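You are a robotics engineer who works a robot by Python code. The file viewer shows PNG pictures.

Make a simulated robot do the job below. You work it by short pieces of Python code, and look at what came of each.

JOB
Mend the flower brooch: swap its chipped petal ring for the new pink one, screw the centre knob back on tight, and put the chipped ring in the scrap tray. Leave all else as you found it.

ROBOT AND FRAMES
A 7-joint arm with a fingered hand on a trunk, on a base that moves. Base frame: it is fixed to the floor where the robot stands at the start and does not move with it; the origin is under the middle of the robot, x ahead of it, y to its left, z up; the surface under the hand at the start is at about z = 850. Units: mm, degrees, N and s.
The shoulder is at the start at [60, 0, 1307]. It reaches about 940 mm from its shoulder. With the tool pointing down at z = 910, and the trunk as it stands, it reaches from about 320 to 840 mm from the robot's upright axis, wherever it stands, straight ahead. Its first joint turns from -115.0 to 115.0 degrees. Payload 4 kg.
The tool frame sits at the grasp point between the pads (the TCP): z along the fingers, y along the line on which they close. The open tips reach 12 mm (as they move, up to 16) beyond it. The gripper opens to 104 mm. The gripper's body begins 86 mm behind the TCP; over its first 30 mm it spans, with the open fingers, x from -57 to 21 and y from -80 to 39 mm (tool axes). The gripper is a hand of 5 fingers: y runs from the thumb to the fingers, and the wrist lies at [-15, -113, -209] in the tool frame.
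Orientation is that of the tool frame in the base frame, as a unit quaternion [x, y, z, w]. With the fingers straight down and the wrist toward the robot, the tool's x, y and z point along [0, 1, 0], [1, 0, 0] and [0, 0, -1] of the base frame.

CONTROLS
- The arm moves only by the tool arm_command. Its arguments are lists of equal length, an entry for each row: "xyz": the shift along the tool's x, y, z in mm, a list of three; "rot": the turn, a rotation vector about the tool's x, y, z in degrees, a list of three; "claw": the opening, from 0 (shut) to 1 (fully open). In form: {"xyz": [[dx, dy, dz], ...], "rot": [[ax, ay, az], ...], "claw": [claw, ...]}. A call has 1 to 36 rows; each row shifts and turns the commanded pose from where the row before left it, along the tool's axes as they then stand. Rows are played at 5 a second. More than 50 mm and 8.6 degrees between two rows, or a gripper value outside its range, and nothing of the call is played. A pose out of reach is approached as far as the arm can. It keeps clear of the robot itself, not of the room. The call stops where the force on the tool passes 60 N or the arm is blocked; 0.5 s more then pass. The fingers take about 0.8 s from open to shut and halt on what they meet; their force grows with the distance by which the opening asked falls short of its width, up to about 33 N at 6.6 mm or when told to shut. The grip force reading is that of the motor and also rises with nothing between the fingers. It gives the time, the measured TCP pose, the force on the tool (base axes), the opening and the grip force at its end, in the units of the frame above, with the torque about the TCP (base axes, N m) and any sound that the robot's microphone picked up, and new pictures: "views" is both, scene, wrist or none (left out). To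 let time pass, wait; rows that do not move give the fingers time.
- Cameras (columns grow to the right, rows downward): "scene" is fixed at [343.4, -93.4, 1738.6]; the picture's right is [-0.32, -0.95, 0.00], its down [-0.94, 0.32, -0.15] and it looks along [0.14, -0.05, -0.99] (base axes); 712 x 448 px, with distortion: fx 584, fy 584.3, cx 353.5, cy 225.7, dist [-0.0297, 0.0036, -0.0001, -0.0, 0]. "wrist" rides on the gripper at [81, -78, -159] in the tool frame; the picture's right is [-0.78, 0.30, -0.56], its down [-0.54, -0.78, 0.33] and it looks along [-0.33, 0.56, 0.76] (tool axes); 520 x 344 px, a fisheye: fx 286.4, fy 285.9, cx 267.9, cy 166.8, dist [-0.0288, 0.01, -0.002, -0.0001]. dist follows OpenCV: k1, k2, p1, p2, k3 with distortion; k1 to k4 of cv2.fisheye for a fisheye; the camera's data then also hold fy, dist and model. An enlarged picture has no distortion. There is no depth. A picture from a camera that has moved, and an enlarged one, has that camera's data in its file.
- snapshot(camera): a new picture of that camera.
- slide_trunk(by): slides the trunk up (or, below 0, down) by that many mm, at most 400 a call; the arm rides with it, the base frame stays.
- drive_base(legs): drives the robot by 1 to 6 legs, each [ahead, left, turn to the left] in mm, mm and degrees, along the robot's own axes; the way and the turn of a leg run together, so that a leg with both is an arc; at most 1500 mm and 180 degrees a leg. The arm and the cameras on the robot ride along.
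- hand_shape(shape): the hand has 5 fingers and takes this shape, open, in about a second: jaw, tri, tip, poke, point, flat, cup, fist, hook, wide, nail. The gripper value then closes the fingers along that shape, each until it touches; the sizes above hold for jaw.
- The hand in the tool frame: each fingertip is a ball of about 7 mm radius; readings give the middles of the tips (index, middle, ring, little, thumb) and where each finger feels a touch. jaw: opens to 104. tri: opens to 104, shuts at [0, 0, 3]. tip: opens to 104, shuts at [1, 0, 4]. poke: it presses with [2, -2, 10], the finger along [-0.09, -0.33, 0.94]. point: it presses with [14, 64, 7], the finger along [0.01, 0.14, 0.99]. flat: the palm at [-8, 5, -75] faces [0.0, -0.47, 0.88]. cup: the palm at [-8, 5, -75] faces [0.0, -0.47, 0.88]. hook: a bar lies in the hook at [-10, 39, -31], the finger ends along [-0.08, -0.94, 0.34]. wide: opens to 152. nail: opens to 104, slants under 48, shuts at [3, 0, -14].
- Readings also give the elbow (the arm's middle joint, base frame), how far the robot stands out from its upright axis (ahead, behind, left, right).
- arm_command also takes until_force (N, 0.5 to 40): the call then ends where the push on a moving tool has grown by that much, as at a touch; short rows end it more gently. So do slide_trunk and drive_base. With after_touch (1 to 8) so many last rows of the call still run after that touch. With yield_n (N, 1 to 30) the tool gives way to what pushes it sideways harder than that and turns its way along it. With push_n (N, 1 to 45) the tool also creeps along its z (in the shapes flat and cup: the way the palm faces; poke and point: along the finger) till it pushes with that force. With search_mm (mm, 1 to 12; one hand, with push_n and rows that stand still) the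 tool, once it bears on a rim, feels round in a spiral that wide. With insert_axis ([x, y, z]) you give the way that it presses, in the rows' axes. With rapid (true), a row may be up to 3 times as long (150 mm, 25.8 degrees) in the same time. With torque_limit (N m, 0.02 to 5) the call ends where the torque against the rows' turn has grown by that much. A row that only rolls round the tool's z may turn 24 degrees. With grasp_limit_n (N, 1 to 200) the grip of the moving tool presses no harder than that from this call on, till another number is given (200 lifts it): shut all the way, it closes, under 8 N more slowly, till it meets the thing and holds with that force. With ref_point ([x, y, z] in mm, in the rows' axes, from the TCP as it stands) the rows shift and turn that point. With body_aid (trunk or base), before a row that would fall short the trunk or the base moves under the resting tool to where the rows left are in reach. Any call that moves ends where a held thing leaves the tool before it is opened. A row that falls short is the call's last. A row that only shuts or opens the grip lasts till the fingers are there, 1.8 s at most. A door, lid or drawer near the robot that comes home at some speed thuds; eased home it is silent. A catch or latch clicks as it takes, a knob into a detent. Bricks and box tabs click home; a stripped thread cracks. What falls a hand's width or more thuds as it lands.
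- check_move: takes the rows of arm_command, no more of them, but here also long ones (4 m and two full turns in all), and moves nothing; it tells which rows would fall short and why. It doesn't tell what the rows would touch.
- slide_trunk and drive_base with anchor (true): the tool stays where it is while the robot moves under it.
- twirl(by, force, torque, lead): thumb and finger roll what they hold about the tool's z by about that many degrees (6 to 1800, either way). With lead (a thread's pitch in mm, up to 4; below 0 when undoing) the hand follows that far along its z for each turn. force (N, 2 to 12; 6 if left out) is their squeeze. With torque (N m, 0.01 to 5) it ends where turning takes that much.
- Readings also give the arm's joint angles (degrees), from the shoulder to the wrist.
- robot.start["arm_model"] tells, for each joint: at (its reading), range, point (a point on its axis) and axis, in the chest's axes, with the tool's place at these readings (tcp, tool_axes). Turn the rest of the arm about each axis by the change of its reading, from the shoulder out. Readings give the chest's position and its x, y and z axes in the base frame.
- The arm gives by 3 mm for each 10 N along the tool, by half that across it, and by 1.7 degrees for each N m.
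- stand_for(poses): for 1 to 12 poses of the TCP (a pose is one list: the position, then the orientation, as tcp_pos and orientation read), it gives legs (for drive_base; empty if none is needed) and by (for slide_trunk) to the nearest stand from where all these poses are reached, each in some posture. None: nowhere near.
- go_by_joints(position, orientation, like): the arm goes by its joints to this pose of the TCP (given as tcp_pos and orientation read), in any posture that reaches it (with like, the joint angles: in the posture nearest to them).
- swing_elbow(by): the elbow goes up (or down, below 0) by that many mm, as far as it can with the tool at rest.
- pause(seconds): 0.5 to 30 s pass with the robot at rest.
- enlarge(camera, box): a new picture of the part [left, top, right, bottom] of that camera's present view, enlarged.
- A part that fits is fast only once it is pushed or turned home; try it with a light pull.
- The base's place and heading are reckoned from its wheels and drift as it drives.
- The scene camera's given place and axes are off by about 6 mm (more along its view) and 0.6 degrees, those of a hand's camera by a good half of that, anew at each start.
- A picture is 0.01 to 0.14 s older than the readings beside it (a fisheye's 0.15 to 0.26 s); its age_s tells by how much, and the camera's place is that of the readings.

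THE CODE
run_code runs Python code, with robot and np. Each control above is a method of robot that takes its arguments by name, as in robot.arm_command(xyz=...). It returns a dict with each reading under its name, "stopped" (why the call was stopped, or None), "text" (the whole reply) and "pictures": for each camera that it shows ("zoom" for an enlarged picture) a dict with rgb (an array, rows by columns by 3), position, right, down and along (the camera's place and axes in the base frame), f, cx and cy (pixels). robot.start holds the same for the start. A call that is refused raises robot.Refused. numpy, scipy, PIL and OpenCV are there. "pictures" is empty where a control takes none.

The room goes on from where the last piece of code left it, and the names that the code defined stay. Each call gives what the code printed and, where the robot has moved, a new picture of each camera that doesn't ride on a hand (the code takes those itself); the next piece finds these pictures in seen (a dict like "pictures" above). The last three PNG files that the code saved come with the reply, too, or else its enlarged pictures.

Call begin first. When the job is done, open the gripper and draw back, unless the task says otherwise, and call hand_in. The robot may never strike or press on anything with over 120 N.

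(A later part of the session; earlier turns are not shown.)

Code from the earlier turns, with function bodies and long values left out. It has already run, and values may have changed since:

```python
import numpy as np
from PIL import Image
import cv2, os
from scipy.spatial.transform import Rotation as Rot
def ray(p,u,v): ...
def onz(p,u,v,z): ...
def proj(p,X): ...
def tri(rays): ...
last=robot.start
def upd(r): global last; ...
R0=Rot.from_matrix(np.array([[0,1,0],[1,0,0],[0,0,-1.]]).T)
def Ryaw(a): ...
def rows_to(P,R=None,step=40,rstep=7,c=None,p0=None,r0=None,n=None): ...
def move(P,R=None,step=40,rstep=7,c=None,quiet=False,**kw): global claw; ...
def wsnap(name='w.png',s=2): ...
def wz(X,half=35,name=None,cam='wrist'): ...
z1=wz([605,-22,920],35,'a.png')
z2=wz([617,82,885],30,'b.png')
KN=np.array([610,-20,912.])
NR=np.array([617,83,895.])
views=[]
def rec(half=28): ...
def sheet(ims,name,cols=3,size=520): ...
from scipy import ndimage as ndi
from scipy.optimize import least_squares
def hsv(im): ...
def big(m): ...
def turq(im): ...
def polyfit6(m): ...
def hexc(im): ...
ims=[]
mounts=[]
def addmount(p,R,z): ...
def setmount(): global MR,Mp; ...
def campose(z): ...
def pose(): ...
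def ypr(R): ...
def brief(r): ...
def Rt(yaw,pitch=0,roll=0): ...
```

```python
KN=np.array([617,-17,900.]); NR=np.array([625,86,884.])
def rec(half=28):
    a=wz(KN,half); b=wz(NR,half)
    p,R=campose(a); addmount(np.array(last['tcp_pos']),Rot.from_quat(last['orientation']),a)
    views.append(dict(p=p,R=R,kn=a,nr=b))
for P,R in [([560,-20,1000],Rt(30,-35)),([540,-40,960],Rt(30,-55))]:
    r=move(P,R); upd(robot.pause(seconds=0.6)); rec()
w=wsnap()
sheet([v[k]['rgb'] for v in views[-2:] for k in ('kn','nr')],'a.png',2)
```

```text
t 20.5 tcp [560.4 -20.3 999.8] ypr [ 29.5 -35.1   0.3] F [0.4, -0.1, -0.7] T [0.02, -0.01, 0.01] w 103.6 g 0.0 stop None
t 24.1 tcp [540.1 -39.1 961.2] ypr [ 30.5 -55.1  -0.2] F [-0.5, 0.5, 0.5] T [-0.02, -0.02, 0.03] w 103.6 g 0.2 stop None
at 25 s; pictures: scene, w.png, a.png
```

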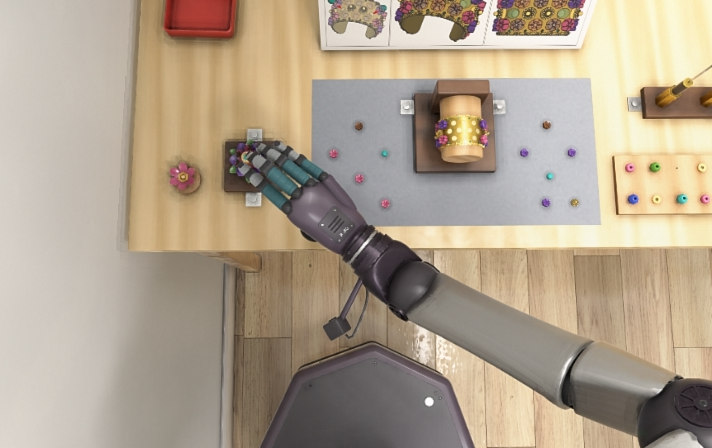

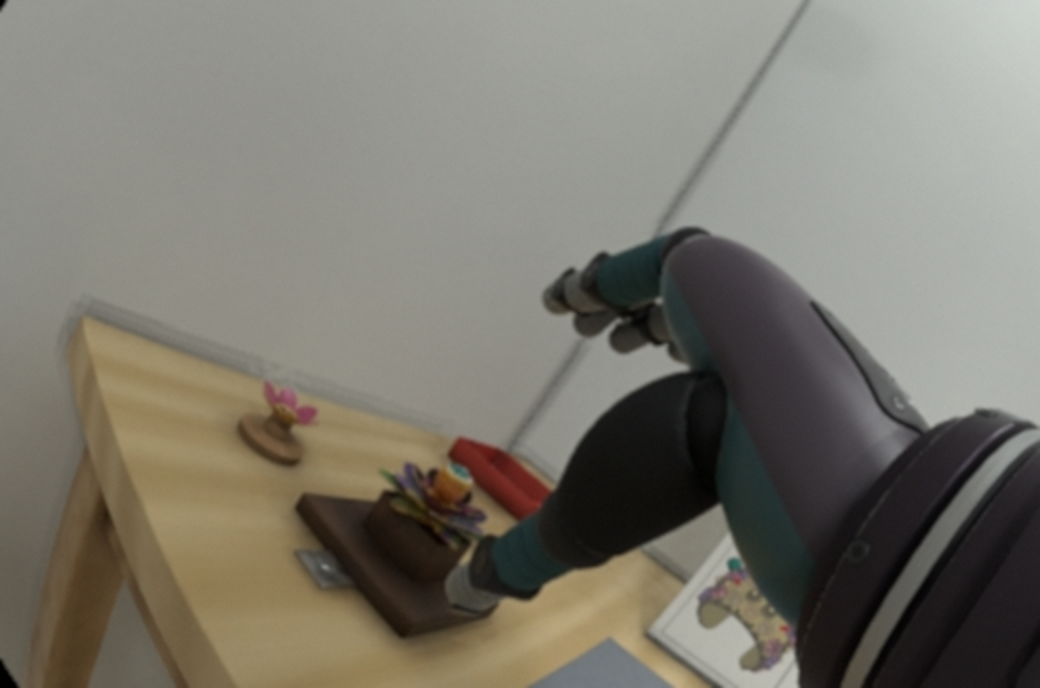

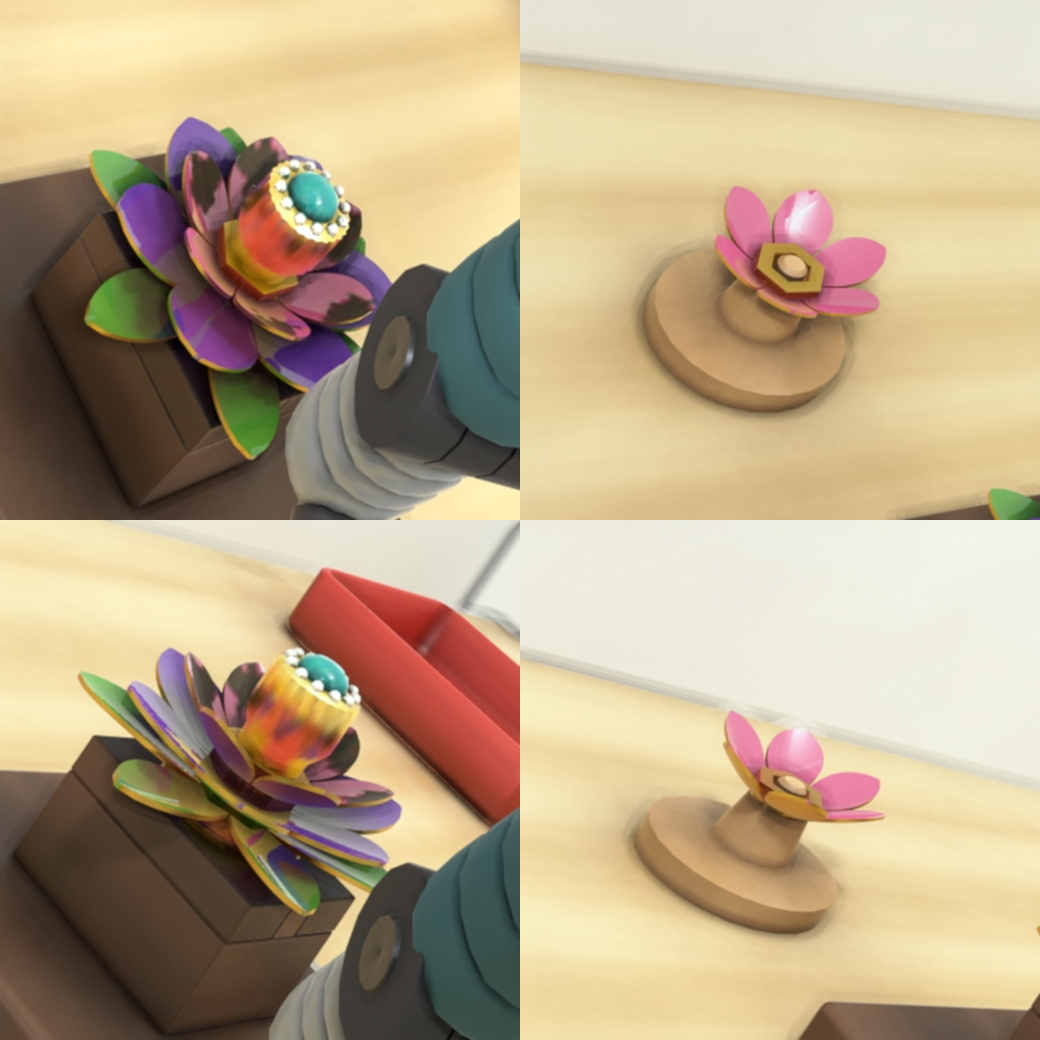

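```python
def turq(im,near=None):
    h=hsv(im); m=(h[...,0]>75)&(h[...,0]<100)&(h[...,1]>60)&(h[...,2]>70)
    m=ndi.binary_opening(m,iterations=2); l,n=ndi.label(m)
    best=None
    for i in range(1,n+1):
        mm=ndi.binary_fill_holes(l==i); a=mm.sum()
        if a<300 or a>12000: continue
        ys,xs=np.nonzero(mm); c=np.array([xs.mean(),ys.mean()]); d=np.linalg.norm(c-(near if near is not None else np.array([280,220])))
        if best is None or d<best[0]: best=(d,c,mm)
    return best[1],best[2]
for v in views:
    v['tc'],m=turq(v['kn']['rgb']); print(v['tc'].round(1),m.sum())
X,res=tri([ray(v['kn'],*v['tc']) for v in views]);print(X,np.round(res,2))
# hand-picked points (sheet coords -> view coords)
views[5]['hexm']=np.array([791-520,267.]); views[6]['hexm']=np.array([791-520,786-520.])
for v in views[:5]: v['hexm']=v['hex'].mean(0)
X,res=tri([ray(v['nr'],*v['hexm']) for v in views]);print(X,np.round(res,2))
def corr(z,c):
    C=np.array([z['right'],z['down'],z['along']]).T
    U,_,Vt=np.linalg.svd(C); C=U@Vt
    C2=C@Rot.from_rotvec(np.radians(c[3:6])).as_matrix()
    q=dict(z); q['position']=z['position']+C@c[:3]; q['right'],q['down'],q['along']=C2.T; return q
# leaf tips L0..L5 (L0 = the tip pointing away from robot, along the bracket)
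leaf={0:[(638/2,297/2),(411/2,210/2),(215/2,377/2),(274/2,648/2),(530/2,724/2),(700/2,542/2)],
1:[(351,102),(178,40),(28,176),(73,387),(272,438),(399,291)],
2:[(919-520,217),(834-520,50),(654-520,41),(550-520,221),(651-520,412),None],
3:[(394,858-520),(437,657-520),(318,523-520),(127,572-520),(58,792-520),(205,941-520)],
4:[(790-520,590-520),(596-520,637-520),(540-520,849-520),(703-520,988-520),(888-520,910-520),(923-520,713-520)],
5:[None,(232,128),(92,151),(86,319),(250,459),None],
6:[None,None,(79,674-520),(114,776-520),(308,914-520),None]}
for j in range(6):
    rs=[ray(views[i]['kn'],*leaf[i][j]) for i in leaf if leaf[i][j] is not None]
    X,res=tri(rs);print(j,X.round(1),np.round(res,1))
```

```text
[268.1 211.3] 1022
[278.6 211.4] 2549
[284.9 203.4] 2631
[312.2 193.5] 2886
[273.7 234.3] 2674
[313.7 196.3] 1713
[324.8 152.5] 1036
[611.0484735  -14.99391927 919.08373895] [1.82 1.88 1.41 3.42 1.49 2.01 0.51]
[626.87026923  87.52005504 879.3721055 ] [1.73 2.13 1.11 3.22 2.43 1.73 0.93]
0 [639.8 -24.5 904.1] [1.7 1.7 1.5 2.8 1.2]
1 [636.1   6.4 898.3] [2.1 1.8 1.3 3.6 1.5 2.6]
2 [605.1  17.5 896.8] [1.7 1.7 1.6 3.3 1.9 1.7 0.9]
3 [579.9  -3.8 896.9] [1.8 2.  1.3 3.6 2.2 2.1 0.6]
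4 [586.4 -36.8 896. ] [1.9 2.  1.5 3.7 1.2 2.  1. ]
5 [615.9 -45.7 903.7] [0.9 0.8 3.2 1.7]
at 25 s; pictures: none, as the robot has not moved
```

```python
def hexpts(c,r,a): 
    t=np.radians(a+60*np.arange(6)); return np.c_[c[0]+r*np.cos(t),c[1]+r*np.sin(t),np.full(6,c[2])]
def match(P,Q):
    return np.array([Q[np.argmin(np.linalg.norm(Q-p,axis=1))] for p in P])
def resid(x):
    c=x[:6]; kn=x[6:9]; hc=x[9:12]; hr,ha=x[12:14]; L=x[14:26].reshape(4,3); out=[]
    for i,v in enumerate(views[:7]):
        a=corr(v['kn'],c); b=corr(v['nr'],c)
        if i<5: out+=list((proj(a,kn)-v['tc'])*0.7)
        else: out+=list((proj(a,kn)-v['tc'])*0.2)
        if 'hex' in v:
            P=np.array([proj(b,q) for q in hexpts(hc,hr,ha)]); m=P.mean(0)-v['hex'].mean(0)
            out+=list(m*1.5)+list((P-m-match(P-m,v['hex'])).ravel())
        else: out+=list(proj(b,hc)-v['hexm'])
        for j in range(1,5):
            if leaf[i][j] is not None: out+=list((proj(a,L[j-1])-leaf[i][j])*0.5)
    out+=list(c[:3]/3)+list(c[3:]/0.4)
    return np.array(out)
x0=np.r_[np.zeros(6),611,-15,919,627,87,879,8.3,-19,636.1,6.4,898.3,605.1,17.5,896.8,579.9,-3.8,896.9,586.4,-36.8,896.]
s=least_squares(resid,x0); x=s.x
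cov=np.linalg.inv(s.jac.T@s.jac)*np.mean(s.fun**2)
print(x.round(2)); print(np.sqrt(np.diag(cov)).round(2)); print(np.sqrt(np.mean(s.fun**2)), np.abs(s.fun).max())
CAL=x[:6]
```

```text
[-5.7000e+00  5.1200e+00  7.0400e+00 -3.0000e-02  3.0000e-02 -3.8000e-01
  6.0880e+02 -1.5360e+01  9.1293e+02  6.2380e+02  8.4950e+01  8.7441e+02
  7.8000e+00 -1.9220e+01  6.3362e+02  5.6200e+00  8.9168e+02  6.0255e+02
  1.6490e+01  8.9180e+02  5.7790e+02 -4.4000e+00  8.9217e+02  5.8428e+02
 -3.6550e+01  8.9164e+02]
[0.75 0.79 1.07 0.14 0.13 0.15 0.24 0.19 0.56 0.34 0.45 0.39 0.06 0.38
 0.44 0.25 0.65 0.27 0.21 0.39 0.22 0.17 0.35 0.24 0.24 0.37]
1.3157265603977124 4.11146174692405
at 25 s; pictures: none, as the robot has not moved
```

```python
np.set_printoptions(suppress=True,linewidth=150)
from PIL import ImageDraw
r=move([540,-20,1010],Rt(30,-20))
r=move([560,0,1000],Rt(30,0))
r=upd(robot.hand_shape(shape='tip')); print(r['text'])
claw=0.3
r=upd(robot.arm_command(xyz=[[0,0,0]]*4,rot=[[0,0,0]]*4,claw=[claw]*4)); print(r['text'])
def tipsview(name='a.png',half=45):
    p,R=pose(); z=wz(p,half)
    I=Image.fromarray(z['rgb']).resize((1040,1040),Image.BICUBIC); d=ImageDraw.Draw(I)
    for cc,col in((np.zeros(6),'red'),(CAL,'lime')):
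        q=corr(z,cc)
        for t in (last['fingertips'][0],last['fingertips'][4]):
            X=p+R.apply(t); u=proj(q,X)*2+0.5; rr=2*7*q['f']/((X-q['position'])@q['along'])
            d.ellipse([u[0]-rr,u[1]-rr,u[0]+rr,u[1]+rr],outline=col)
    I.save(name); return z
z=tipsview(half=55); w=wsnap()
```

```text
t 26.5 tcp [ 538.8  -18.2 1009. ] ypr [ 30.1 -20.2   0.2] F [0.5, -0.4, -0.2] T [0.0, -0.02, 0.0] w 103.6 g 0.0 stop None
t 27.6 tcp [ 561.7   -0.4 1000.8] ypr [29.8 -0.  -0.2] F [-1.4, 0.0, 0.2] T [-0.01, 0.0, -0.02] w 103.6 g 0.1 stop None
t: 28.5
tcp_pos: [561.0, -0.3, 1001.3]
orientation: [0.502, 0.865, -0.001, 0.001]
contact_force: [0.0, 0.9, -0.3]
wrist_torque: [-0.03, -0.02, -0.02]
width: 103.6
grip_force: 0.1
shape: tip
fingertips: [[0.6, 57.9, 3.0], [-8.7, -4.0, -46.7], [-24.8, -6.6, -53.0], [-36.3, -9.1, -56.8], [0.2, -58.8, 2.5]]
joint angles: [36.5, 56.9, 33.5, 105.4, -24.0, -2.3, -28.3]
elbow: [296.9, -176.9, 1494.6]
trunk travel left (down, up): [-883.0, 107.0]
robot x, y, heading: [1.6, -1.2, -0.2]
stands out: [622.0, 276.0, 276.0, 276.0]
chest position: [2.5, -0.5, 1306.5]
chest axes: [[1.0, 0.0, -0.0016], [0.0, 1.0, 0.0], [0.0016, 0.0, 1.0]]
t: 30.6
tcp_pos: [561.1, -0.3, 1001.3]
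orientation: [0.502, 0.865, -0.001, 0.001]
contact_force: [-0.5, 0.0, -0.2]
mean force: [0.05, 0.18, -0.05]
wrist_torque: [0.05, -0.01, 0.02]
width: 30.2
grip_force: 0.0
shape: tip
fingertips: [[-0.6, 22.0, 4.3], [-8.3, -4.1, -47.4], [-24.5, -7.0, -55.2], [-36.2, -7.4, -61.6], [-0.6, -22.7, 3.0]]
joint angles: [36.5, 56.9, 33.6, 105.4, -24.1, -2.2, -28.3]
elbow: [296.9, -176.9, 1494.6]
joints allow a turn about the tool's z of: [230.0, -180.0]
trunk travel left (down, up): [-883.0, 107.0]
robot x, y, heading: [1.6, -1.2, -0.2]
stands out: [613.0, 276.0, 276.0, 276.0]
chest position: [2.5, -0.5, 1306.5]
chest axes: [[1.0, 0.0, -0.0016], [0.0, 1.0, 0.0], [0.0016, 0.0, 1.0]]
at 31 s; pictures: scene, a.png, w.png
```

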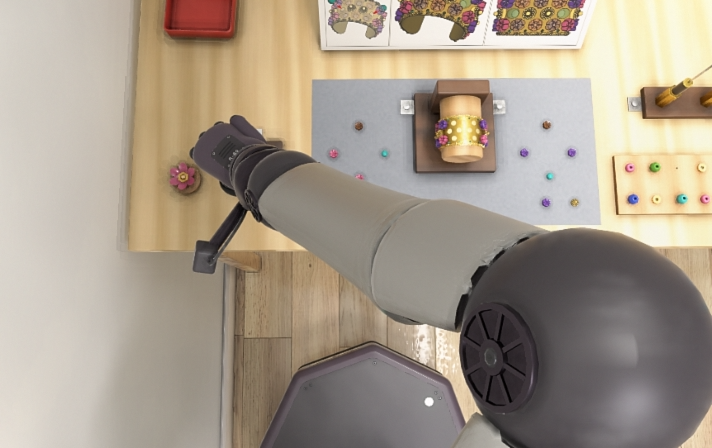

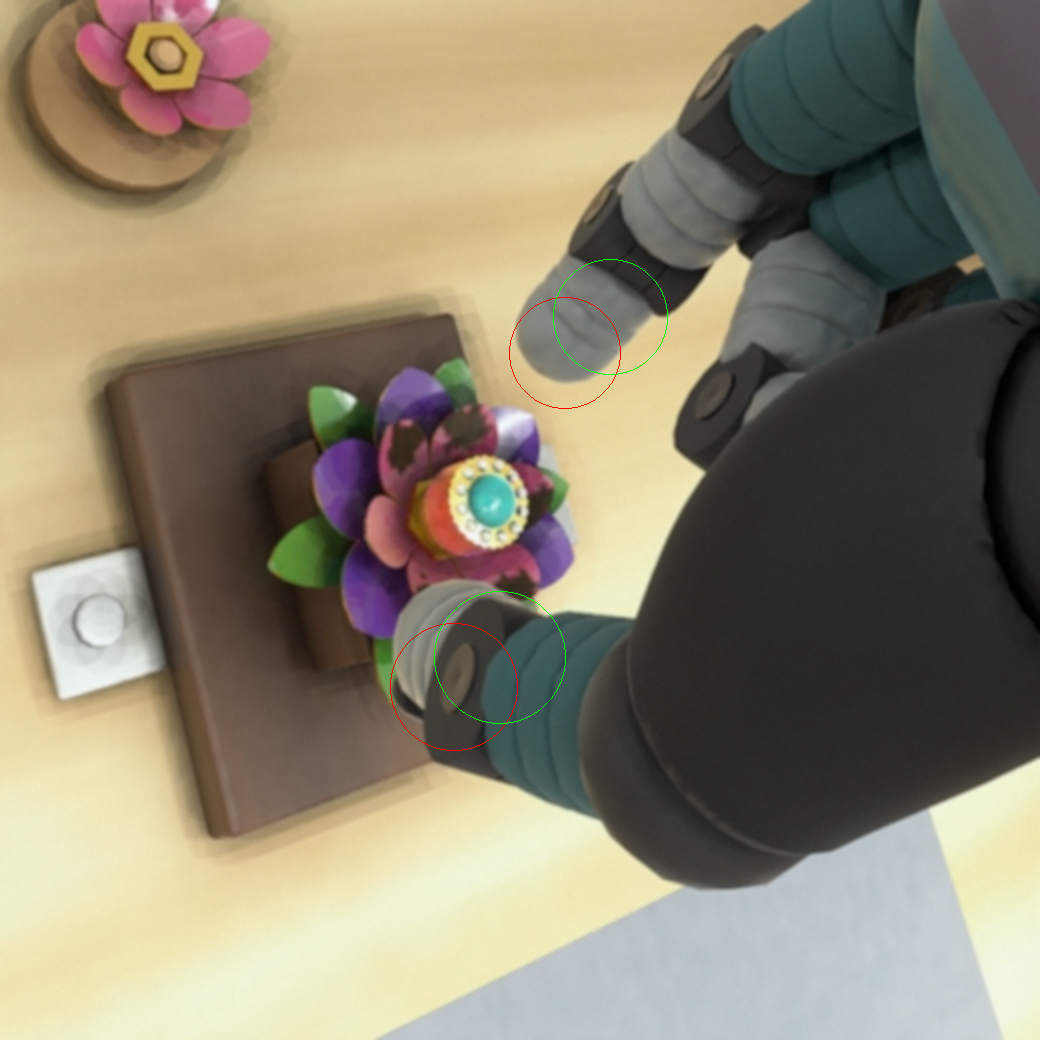

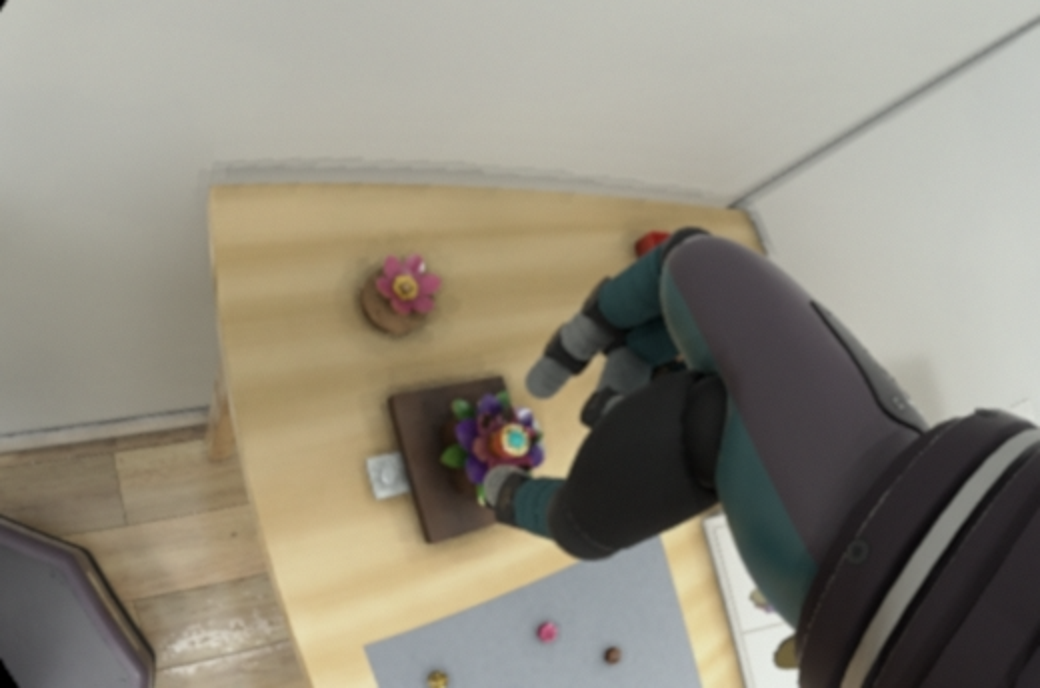

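```python
KN=np.array([610,-15,905.]); NR=np.array([625,86,878.])
def safe(P,R):
    P=np.array(P,float)
    n=np.array([0.312,0.950,0]); d0=n@np.array([547,203,0])
    pts=dict(cam=P+R.apply(Mp),wr=P+R.apply([-15,-113,-209]),tcp=P)
    return {k:(round(d0-n@v),round(v[2])) for k,v in pts.items()}
poses=[([580,0,985],Rt(30,20,0)),([590,0,985],Rt(30,0,22)),([560,20,985],Rt(30,0,-22)),([590,10,985],Rt(70,-20,0)),([620,30,1000],Rt(120,0,0)),([640,30,985],Rt(90,15,15)),([560,10,1060],Rt(45,10,0)),([570,30,965],Rt(10,-10,0))]
p,R=pose()
for P,R in poses:
    print(safe(P,R), robot.check_move(**rows_to(P,R))['text'].split('\n')[0])
```

```text
{'cam': (142, 1162), 'wr': (218, 1220), 'tcp': (183, 985)} every row is in reach
{'cam': (227, 1163), 'wr': (325, 1173), 'tcp': (179, 985)} every row is in reach
{'cam': (138, 1102), 'wr': (211, 1184), 'tcp': (170, 985)} every row is in reach
{'cam': (295, 1108), 'wr': (348, 1143), 'tcp': (170, 985)} every row is in reach
{'cam': (254, 1159), 'wr': (206, 1209), 'tcp': (142, 1000)} every row is in reach
{'cam': (176, 1174), 'wr': (169, 1205), 'tcp': (135, 985)} every row is in reach
{'cam': (187, 1231), 'wr': (253, 1285), 'tcp': (179, 1060)} every row is in reach
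{'cam': (135, 1108), 'wr': (240, 1151), 'tcp': (157, 965)} every row is in reach
at 31 s; pictures: scene
```

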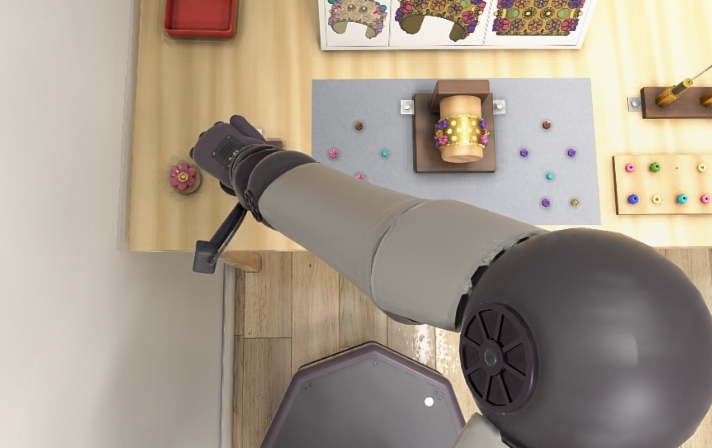

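```python
claw=1.0
for P,R in poses:
    r=move(P,R); upd(robot.pause(seconds=0.6)); rec()
    if r['stopped']: break
sheet([v['kn']['rgb'] for v in views[7:]],'a.png',4,400)
sheet([v['nr']['rgb'] for v in views[7:]],'b.png',4,400)
```

```text
t 31.7 tcp [578.8  -0.9 984.7] ypr [29.8 20.3 -0. ] F [-1.1, -0.7, 0.3] T [0.02, -0.02, -0.01] w 95.5 g 0.0 stop None
t 34.4 tcp [591.4   0.2 985.7] ypr [30.  -0.3 22.2] F [0.5, 0.5, -0.6] T [-0.02, 0.02, 0.01] w 95.2 g 0.1 stop None
t 37.4 tcp [560.1  20.2 984.7] ypr [ 30.1   0.  -21.9] F [-0.1, -0.5, 0.5] T [0.0, -0.02, 0.01] w 95.2 g 0.1 stop None
t 40.6 tcp [588.5   9.6 987.2] ypr [ 69.9 -20.    0.1] F [0.1, 0.5, -0.4] T [0.02, -0.03, 0.03] w 95.2 g 0.1 stop None
t 43.8 tcp [620.3  29.5 998.5] ypr [120.2  -0.1  -0.1] F [0.3, -0.6, -0.1] T [0.0, 0.01, 0.01] w 95.2 g 0.1 stop None
t 46.5 tcp [638.6  30.5 985.4] ypr [89.9 15.3 15. ] F [0.2, 0.2, 0.6] T [-0.04, 0.02, 0.01] w 95.2 g 0.0 stop None
t 49.7 tcp [ 560.6    9.6 1058.6] ypr [45.1 10.   0.2] F [-0.2, 0.2, -0.6] T [0.0, -0.01, -0.02] w 95.2 g 0.1 stop None
t 52.6 tcp [570.2  28.1 965.3] ypr [ 10.  -10.1  -0.4] F [-1.4, 0.4, -0.3] T [-0.03, -0.01, -0.01] w 95.2 g 0.1 stop None
at 54 s; pictures: scene, a.png, b.png
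```

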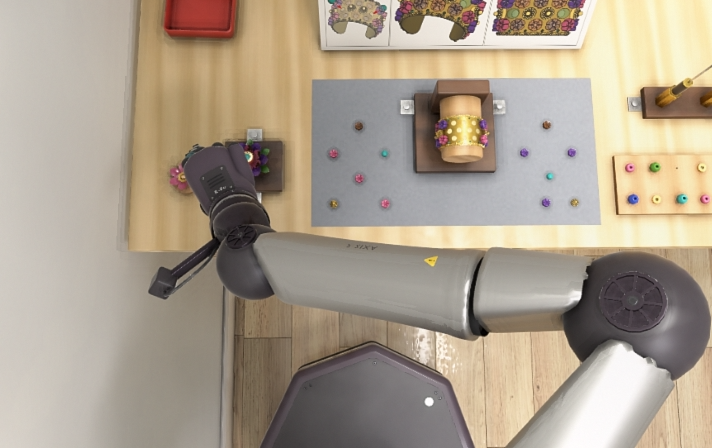

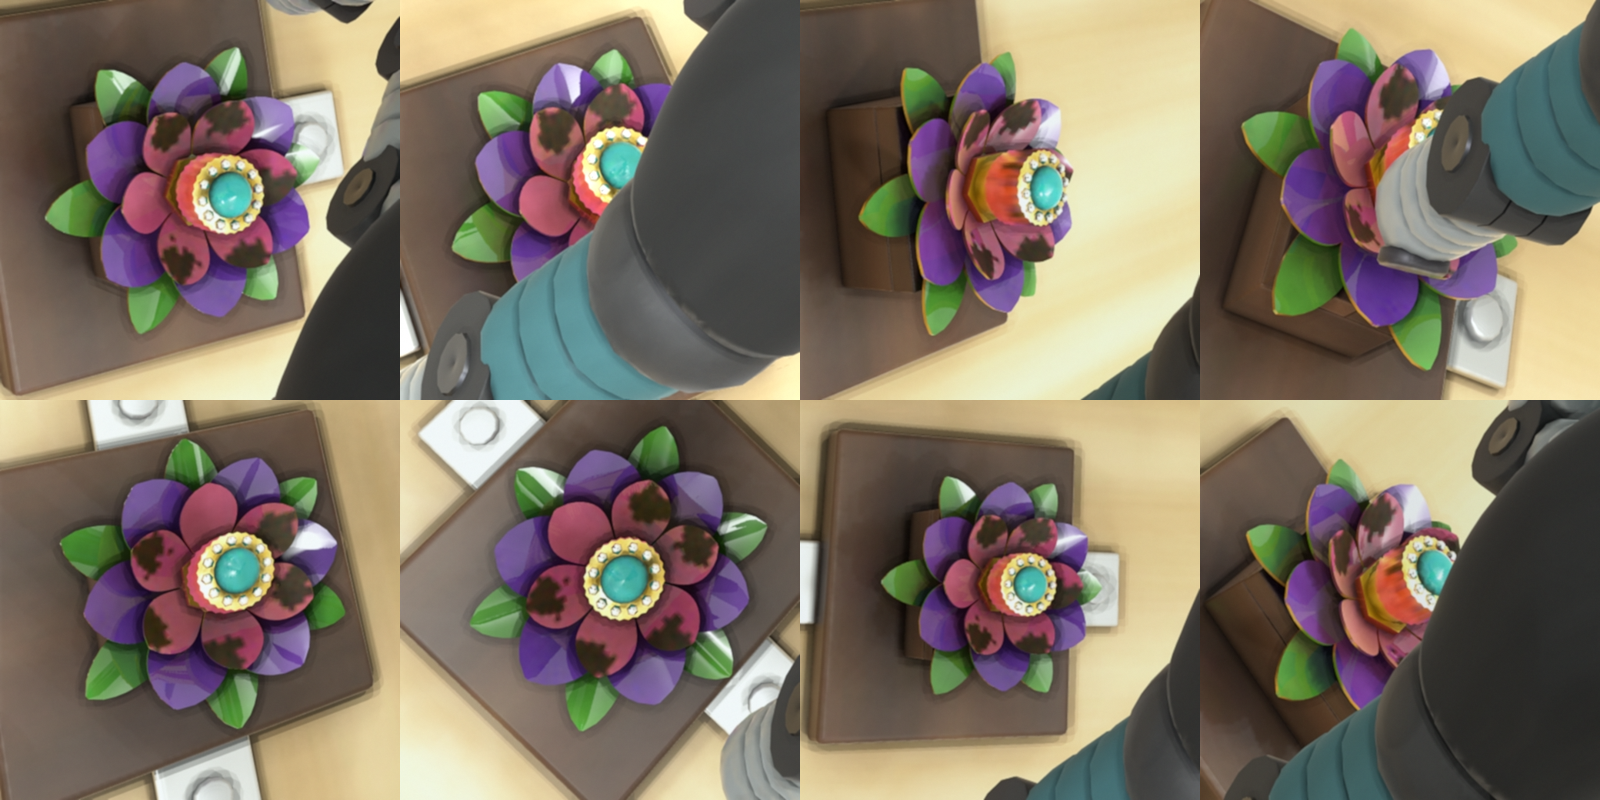

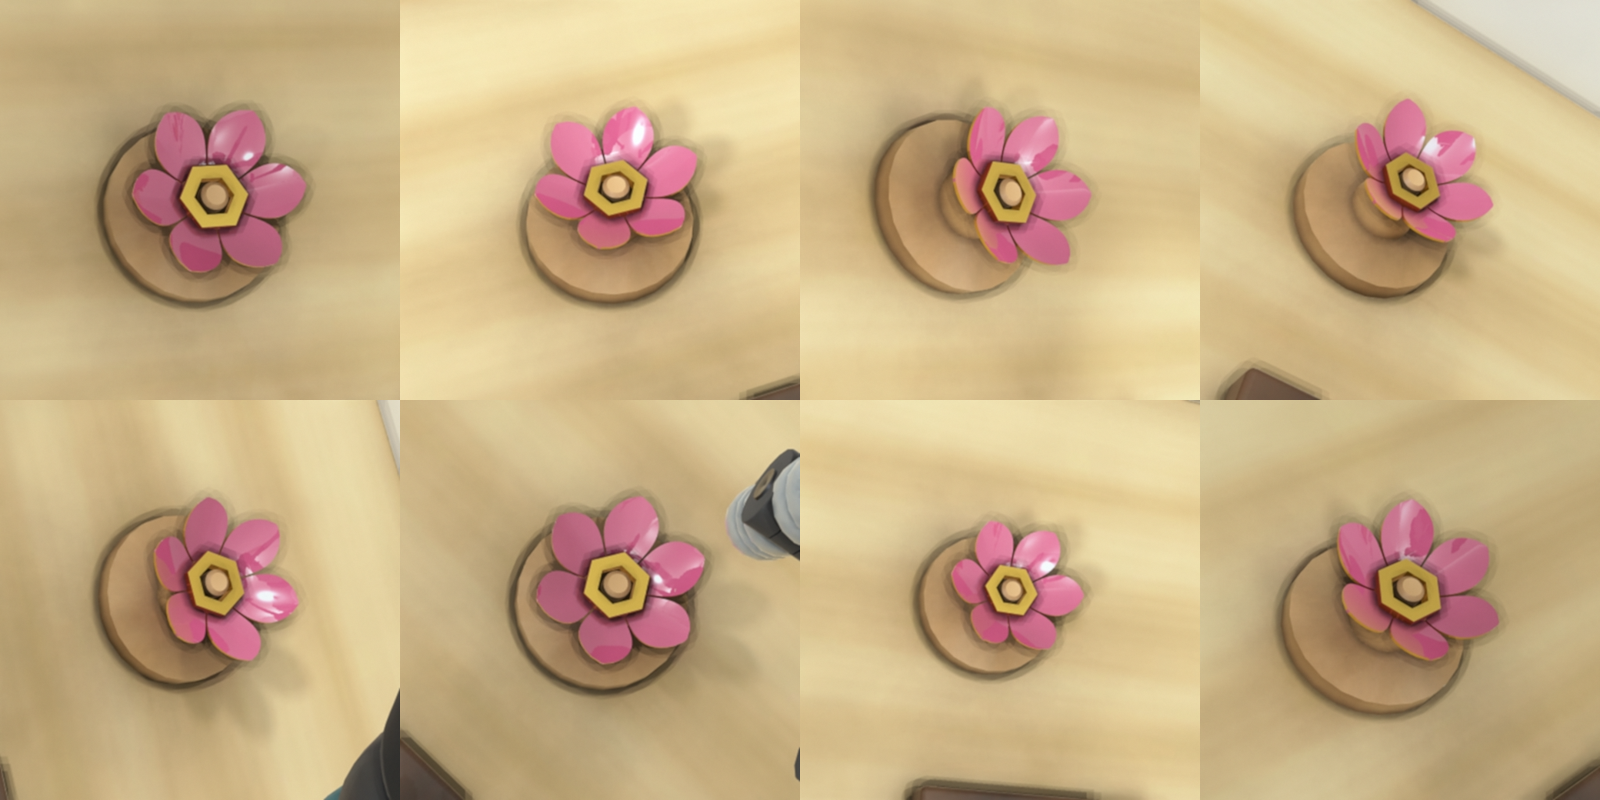

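```python
setmount(); print(Mp)
for i,v in enumerate(views):
    if i>=7:
        try:
            v['hex']=hexc(v['nr']['rgb']); v['hexm']=v['hex'].mean(0)
        except Exception as e: print(i,e)
        if i in (7,9,11,12,13): v['tc'],m=turq(v['kn']['rgb'])
        print(i,v['hexm'].round(1),len(v['hex']),v.get('tc'))
def resid(x,ret=False):
    c=x[:6]; kn=x[6:9]; hc=x[9:12]; hr,ha=x[12:14]; L=x[14:26].reshape(4,3); out=[]
    for i,v in enumerate(views):
        a=corr(v['kn'],c); b=corr(v['nr'],c); e1=None
        if 'tc' in v:
            e1=proj(a,kn)-v['tc']; out+=list(e1*(0.7 if i not in(5,6,9) else 0.3))
        if 'hex' in v and len(v['hex'])==6:
            P=np.array([proj(b,q) for q in hexpts(hc,hr,ha)]); m=P.mean(0)-v['hex'].mean(0)
            out+=list(m)+list((P-m-match(P-m,v['hex'])).ravel())
        else: m=proj(b,hc)-v['hexm']; out+=list(m)
        if ret: print(i,None if e1 is None else e1.round(1),m.round(1))
        if i in leaf:
          for j in range(1,5):
            if leaf[i][j] is not None: out+=list((proj(a,L[j-1])-leaf[i][j])*0.3)
    out+=list(c[:3]/3)+list(c[3:]/0.4)
    return np.array(out)
s=least_squares(resid,x); x=s.x
cov=np.linalg.inv(s.jac.T@s.jac)*np.mean(s.fun**2)
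print(x.round(2)); print(np.sqrt(np.diag(cov)).round(2)); print(np.sqrt(np.mean(s.fun**2)), np.abs(s.fun).max())
resid(x,True); CAL=x[:6]; print(MR.apply(CAL[:3]))
```

```text
[  81.22447411  -78.18692611 -159.17561826]
7 [278.3 254.2] 6 [299.03949511 253.25488599]
8 [280.4 243.2] 6 None
9 [271.3 249.5] 6 [319.67676211 244.2753304 ]
10 [276.4 234.4] 6 None
11 [280.5 237.7] 6 [307.74065421 221.38200935]
12 [281.9 239.6] 6 [291.23648649 232.65967283]
13 [274.5 246.6] 6 [299.09965636 239.5209622 ]
14 [272.1 246.2] 6 None
[ -0.9    1.45  -3.06  -0.27  -0.16  -0.   609.68 -16.19 914.28 625.94  88.51 873.66   8.11 -19.6  636.11   5.49 891.05 603.61  16.99 891.68 577.76
  -4.72 892.12 584.23 -38.34 891.39]
[0.46 0.51 0.46 0.09 0.09 0.08 0.13 0.12 0.35 0.16 0.18 0.23 0.03 0.2  0.54 0.3  0.93 0.36 0.26 0.56 0.31 0.24 0.5  0.33 0.26 0.51]
1.135217053760188 6.642700873112972
0 [-1.6  3.2] [-0.4  3.1]
1 [-4.1  4.6] [-4.3  3.2]
2 [-0.9 -1.2] [-2.3 -1.6]
3 [0.5 1.5] [-1.   0.5]
4 [ 4.3 -4. ] [ 1.8 -2.4]
5 [ 0.6 -8.7] [ 1.4 -6.6]
6 [-2.6  5.6] [-0.4  2.8]
7 [-0.2  0.3] [-1.1 -1.9]
8 None [-0.5  3. ]
9 [ 3.8 -1.3] [ 2.  -2.6]
10 None [1.3 5.1]
11 [ 2.2 -0.8] [-0.2 -1.3]
12 [1.8 1.3] [0.9 0.9]
13 [ 0.4 -1.3] [ 1.1 -0.5]
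14 None [ 2.2 -1.5]
[ 0.94285407 -3.09222816 -1.34968943]
at 54 s; pictures: none, as the robot has not moved
```

```python
mi=[0,1,2,3,4]+list(range(6,16))
def blend(z,m,al,be):
    C=Rot.from_matrix(np.array([z['right'],z['down'],z['along']]).T)
    Rr=C*m[1].inv(); pr=z['position']-Rr.apply(m[0])
    pc,Rc=campose(z)
    p=pc+al*(pr-pc); R=Rot.from_rotvec(be*(Rr*Rc.inv()).as_rotvec())*Rc
    q=dict(z); q['position']=p+R.apply(Mp); q['right'],q['down'],q['along']=(R*MR).as_matrix().T; return q
V0=views
for al,be in [(0,0),(1,1),(.5,.5),(1,0),(0,1),(.3,.3)]:
    views=[dict(v,kn=blend(v['kn'],mounts[k],al,be),nr=blend(v['nr'],mounts[k],al,be)) for v,k in zip(V0,mi)]
    s=least_squares(resid,x); print(al,be,np.sqrt(np.mean(s.fun**2)).round(3),s.x[:14].round(2))
views=V0
for m in mounts: print((m[0]-Mp).round(1),np.degrees((m[1]*MR.inv()).as_rotvec()).round(2))
```

```text
0 0 1.135 [ -0.9    1.45  -3.06  -0.27  -0.16  -0.   609.68 -16.19 914.28 625.94  88.51 873.66   8.11 -19.6 ]
1 1 1.389 [ -1.25   1.38  -4.54  -0.16  -0.14  -0.32 609.82 -15.9  914.53 625.75  89.38 872.97   8.16 -19.26]
0.5 0.5 0.868 [ -1.14   1.51  -3.66  -0.2   -0.14  -0.16 609.73 -16.04 914.41 625.82  88.9  873.36   8.13 -19.43]
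1 0 1.382 [ -1.43   1.62  -4.5   -0.08  -0.13  -0.34 609.82 -15.77 914.54 625.67  89.47 873.13   8.16 -19.22]
0 1 1.12 [ -0.74   1.23  -3.09  -0.34  -0.17   0.02 609.67 -16.32 914.26 626.02  88.41 873.51   8.11 -19.64]
0.3 0.3 0.872 [ -1.06   1.51  -3.39  -0.23  -0.15  -0.1  609.7  -16.09 914.36 625.86  88.73 873.49   8.12 -19.5 ]
[-0.1  1.2 -1.2] [-0.04  0.07 -0.12]
[ 0.2  0.1 -1.5] [-0.01  0.01  0.03]
[ 1.1 -1.2  1.5] [-0.02 -0.11  0.11]
[ 0.4 -0.  -0. ] [-0.07 -0.04  0.01]
[-0.6 -0.6  0.6] [ 0.09  0.12 -0.06]
[ 0.5  0.3 -0.6] [ 0.02  0.06 -0.07]
[-1.9 -2.1 -0.3] [-0.07 -0.    0.09]
[-0.2  0.4 -0.5] [-0.04 -0.07 -0.13]
[-0.5  0.7  0.9] [0.05 0.09 0.09]
[-0.1  2.  -0.5] [ 0.1  -0.01  0.03]
[-0.2  0.2  1.8] [0.11 0.06 0.  ]
[ 1.   0.8 -0.9] [-0.05  0.11  0.03]
[ 0.2 -0.9  0.4] [-0.06  0.02  0.14]
[ 0.5 -0.6 -0.5] [-0.04 -0.14 -0.07]
[-0.3 -0.7 -0.1] [ 0.06 -0.04 -0.01]
[0.1 0.7 1. ] [-0.04 -0.13 -0.06]
at 54 s; pictures: none, as the robot has not moved
```

```python
views=[dict(v,kn=blend(v['kn'],mounts[k],.4,.4),nr=blend(v['nr'],mounts[k],.4,.4)) for v,k in zip(V0,mi)]
s=least_squares(resid,x); x=s.x; CAL=x[:6]; print(x[:14].round(2))
BC=np.array([609.8,-16.2]); NC=x[9:11].copy()
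def vplane(z,C,name,rr=40,z0=845,z1=925,sc=12,ang=None,shift=(0,0)):
    # resample picture on the vertical plane through C facing the camera
    q=corr(z,CAL); d=np.array(C[:2])-q['position'][:2]; d/=np.linalg.norm(d)
    e=np.array([d[1],-d[0],0]) if ang is None else np.array([np.cos(np.radians(ang)),np.sin(np.radians(ang)),0])
    ss=np.arange(-rr*sc,rr*sc)/sc; zz=z1-np.arange((z1-z0)*sc)/sc
    X=np.array([C[0],C[1],0])+ss[None,:,None]*e+zz[:,None,None]*np.array([0,0,1.])-q['position']
    u=q['f']*(X@q['right'])/(X@q['along'])+q['cx']+shift[0]; v=q['f']*(X@q['down'])/(X@q['along'])+q['cy']+shift[1]
    I=Image.fromarray(cv2.remap(z['rgb'],u.astype('f4'),v.astype('f4'),cv2.INTER_CUBIC)); D=ImageDraw.Draw(I,'RGBA')
    for t in range(int(np.ceil(z0/5))*5,int(z1)+1,5): D.line([0,(z1-t)*sc,2*rr*sc,(z1-t)*sc],fill=(0,0,255,70)); D.text((2,(z1-t)*sc-10),str(t),fill=(0,0,255))
    for t in range(-int(rr/5)*5,rr+1,5): D.line([(t+rr)*sc,0,(t+rr)*sc,(z1-z0)*sc],fill=(0,0,255,70)); D.text(((t+rr)*sc+2,2),str(t),fill=(0,0,255))
    if name: I.save(name)
    print('elev',np.degrees(np.arctan2(q['position'][2]-(z0+z1)/2,np.linalg.norm(np.array(C[:2])-q['position'][:2]))).round(1),'azim',np.degrees(np.arctan2(d[1],d[0])).round(1))
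    return I
vplane(views[6]['kn'],BC,'a.png',40,865,925,14); vplane(views[6]['nr'],NC,'b.png',30,840,895,16)
def hplane(z,C,zh,name,rr=30,sc=16,shift=(0,0),grid=True):
    q=corr(z,CAL); ss=np.arange(-rr*sc,rr*sc)/sc
    X=np.stack([C[0]-ss[:,None]+0*ss[None,:],C[1]-ss[None,:]+0*ss[:,None],np.full((len(ss),len(ss)),zh)],-1)-q['position']
    u=q['f']*(X@q['right'])/(X@q['along'])+q['cx']+shift[0]; v=q['f']*(X@q['down'])/(X@q['along'])+q['cy']+shift[1]
    I=Image.fromarray(cv2.remap(z['rgb'],u.astype('f4'),v.astype('f4'),cv2.INTER_CUBIC)); D=ImageDraw.Draw(I,'RGBA')
    if grid:
        for t in range(5,rr+1,5): D.ellipse([(rr-t)*sc,(rr-t)*sc,(rr+t)*sc,(rr+t)*sc],outline=(0,0,255,110))
        D.line([rr*sc,0,rr*sc,2*rr*sc],fill=(0,0,255,110)); D.line([0,rr*sc,2*rr*sc,rr*sc],fill=(0,0,255,110))
    if name: I.save(name)
    return I
hplane(views[12]['kn'],BC,903,'c.png',36,13)
```

```text
[ -1.11   1.51  -3.52  -0.21  -0.14  -0.13 609.72 -16.06 914.38 625.84  88.81 873.42   8.12 -19.47]
elev 18.7 azim 9.0
elev 20.4 azim 27.6
at 54 s; pictures: a.png, b.png, c.png
```

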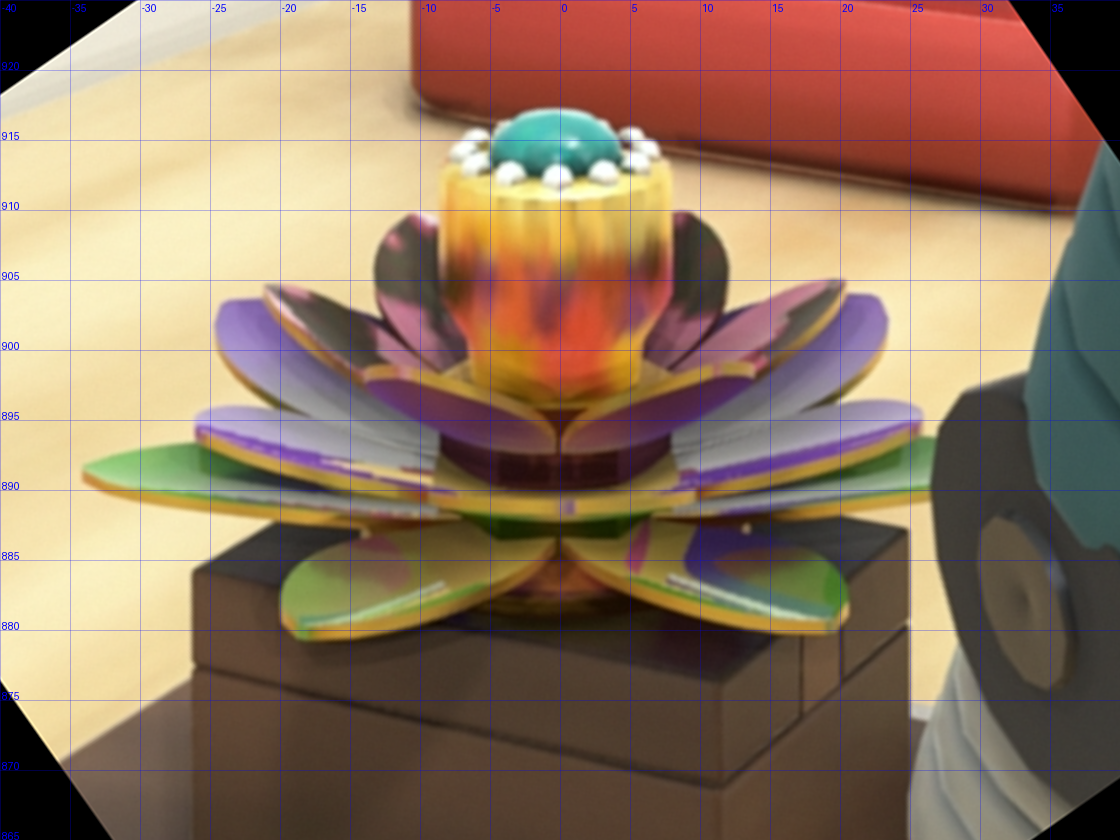

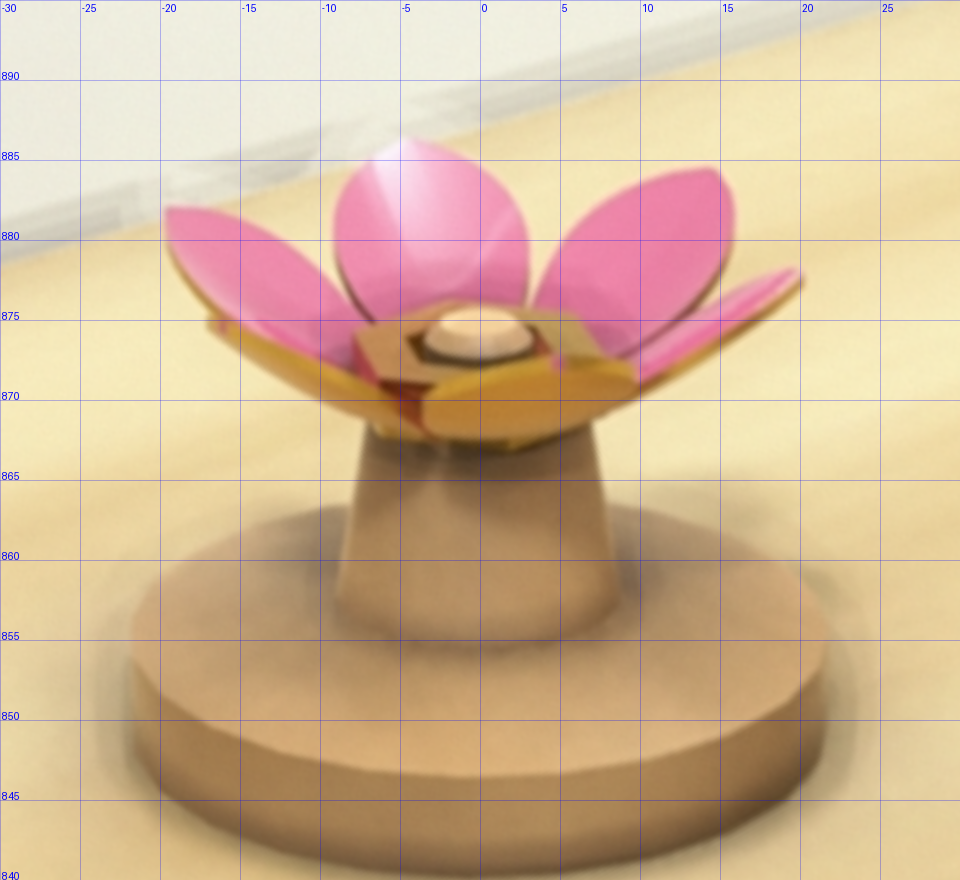

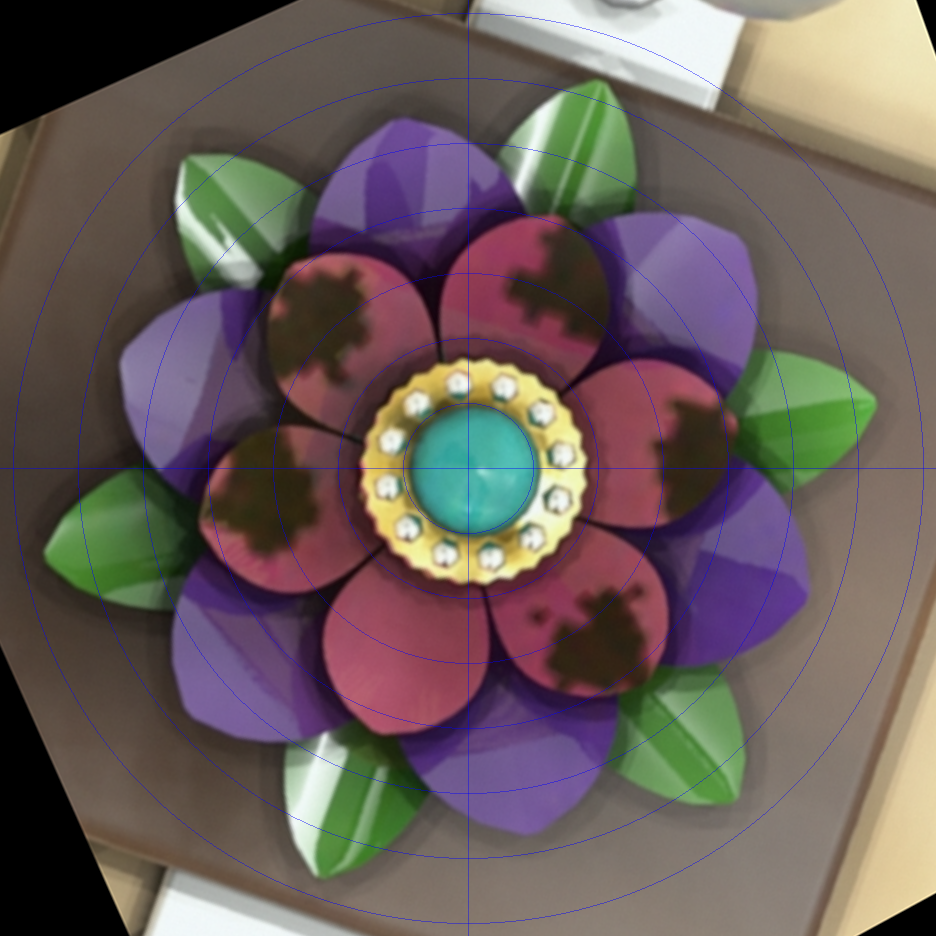

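```python
def meas():
    z=robot.snapshot(camera='wrist')['pictures']['wrist']
    pc,Rc=campose(z); pr=np.array(last['tcp_pos']); Rr=Rot.from_quat(last['orientation'])
    return pc+0.4*(pr-pc), Rot.from_rotvec(0.4*(Rr*Rc.inv()).as_rotvec())*Rc
cP,cR=meas()
def sync():
    global cP,cR
    cP,cR=meas()
def pose(): return cP.copy(),cR
def brief(r):
    p,R=meas()
    print('t',r['t'],'cmd',cP.round(1),ypr(cR).round(1),'err',(p-cP).round(1),(ypr(R)-ypr(cR)).round(1),'F',r.get('mean force',r['contact_force']),'T',r['wrist_torque'],'w',r['width'],'g',r['grip_force'],'stop',r['stopped'])
def move(P=None,R=None,step=40,rstep=7,c=None,quiet=False,hold=0,**kw):
    global claw,cP,cR
    if c is not None: claw=c
    if P is None: P=cP
    if R is None: R=cR
    rows=rows_to(P,R,step,rstep)
    for k in range(hold):
        rows['xyz'].append([0,0,0]);rows['rot'].append([0,0,0]);rows['claw'].append(claw)
    n=len(rows['xyz'])
    for i in range(0,n,36):
        r=upd(robot.arm_command(**{k:v[i:i+36] for k,v in rows.items()},**kw))
        if r['stopped']: break
    if r['stopped']: sync()
    else: cP=np.array(P,float); cR=R
    if not quiet: brief(r)
    return r
r=move([640,20,990],Rt(40),c=0.0)
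r=move([700,15,930],Rt(40))
r=move([700,15,875],Rt(40),hold=3); print(r['fingertips'])
r=move([700,15,853],step=1.5,until_force=1.5); print(r['text'])
r=upd(robot.pause(seconds=1)); brief(r); print(r['fingertips'])
w=wsnap()
```

```text
t 57.2 cmd [640.  20. 990.] [40.  0.  0.] err [1.  0.1 1.4] [-0.4 -0.1  0.2] F [0.5, 0.7, -0.7] T [-0.03, 0.01, 0.01] w 76.4 g 0.1 stop None
t 58.6 cmd [700.  15. 930.] [40.  0.  0.] err [-1.2  0.3 -0.3] [-0.4 -0.   0.3] F [0.3, -0.1, -1.9] T [0.02, 0.0, 0.01] w 69.1 g 0.0 stop None
t 60.4 cmd [700.  15. 875.] [40.  0.  0.] err [ 0.2  1.5 -1. ] [-0.5 -0.1  0.1] F [0.44, 0.13, -0.2] T [0.03, -0.01, 0.01] w 39.0 g 0.1 stop None
[[-0.8, 37.1, 4.7], [-8.3, -4.1, -47.4], [-24.5, -7.0, -55.2], [-38.0, -7.8, -61.2], [-0.1, -14.0, 2.9]]
t 63.2 cmd [699.6  15.3 861.9] [39.5 -0.1  0.1] err [0. 0. 0.] [0. 0. 0.] F [-0.2, -0.2, 0.5] T [-0.02, 0.0, 0.0] w 0.0 g 33.5 stop stopped in row 11: the force on the tool changed by as much as was asked; the commanded pose now lies on the row's line, as far along as the tool got
t: 63.2
tcp_pos: [699.6, 16.0, 862.9]
orientation: [0.426, 0.905, 0.001, 0.0]
contact_force: [-0.2, -0.2, 0.5]
wrist_torque: [-0.02, 0.0, 0.0]
width: 0.0
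grip_force: 33.5
shape: tip
fingertips: [[5.3, -13.8, -4.3], [-9.0, 1.2, -53.4], [-25.1, -7.4, -63.7], [-35.8, -6.8, -69.2], [-5.7, 10.7, -4.1]]
joint angles: [11.3, 83.1, 8.0, 59.0, -122.0, -24.3, 77.5]
elbow: [402.1, -69.5, 1347.5]
joints allow a turn about the tool's z of: [140.0, -40.0]
trunk travel left (down, up): [-884.0, 106.0]
robot x, y, heading: [1.6, -1.2, -0.2]
stands out: [757.0, 276.0, 276.0, 276.0]
chest position: [3.4, -0.0, 1304.0]
chest axes: [[1.0, 0.0, -0.0022], [0.0, 1.0, -0.0003], [0.0022, 0.0003, 1.0]]
stopped in row 11: the force on the tool changed by as much as was asked; the commanded pose now lies on the row's line, as far along as the tool got
t 64.2 cmd [699.6  15.3 861.9] [39.5 -0.1  0.1] err [ 0.1 -0.   0.1] [ 0.  0. -0.] F [0.05, 0.17, -0.11] T [-0.02, 0.03, 0.02] w 0.0 g 32.5 stop None
[[5.1, -13.7, -5.2], [-9.0, 1.2, -53.4], [-24.9, -4.1, -66.0], [-36.6, -5.7, -71.2], [-5.6, 12.2, -5.0]]
at 64 s; pictures: scene, w.png
```

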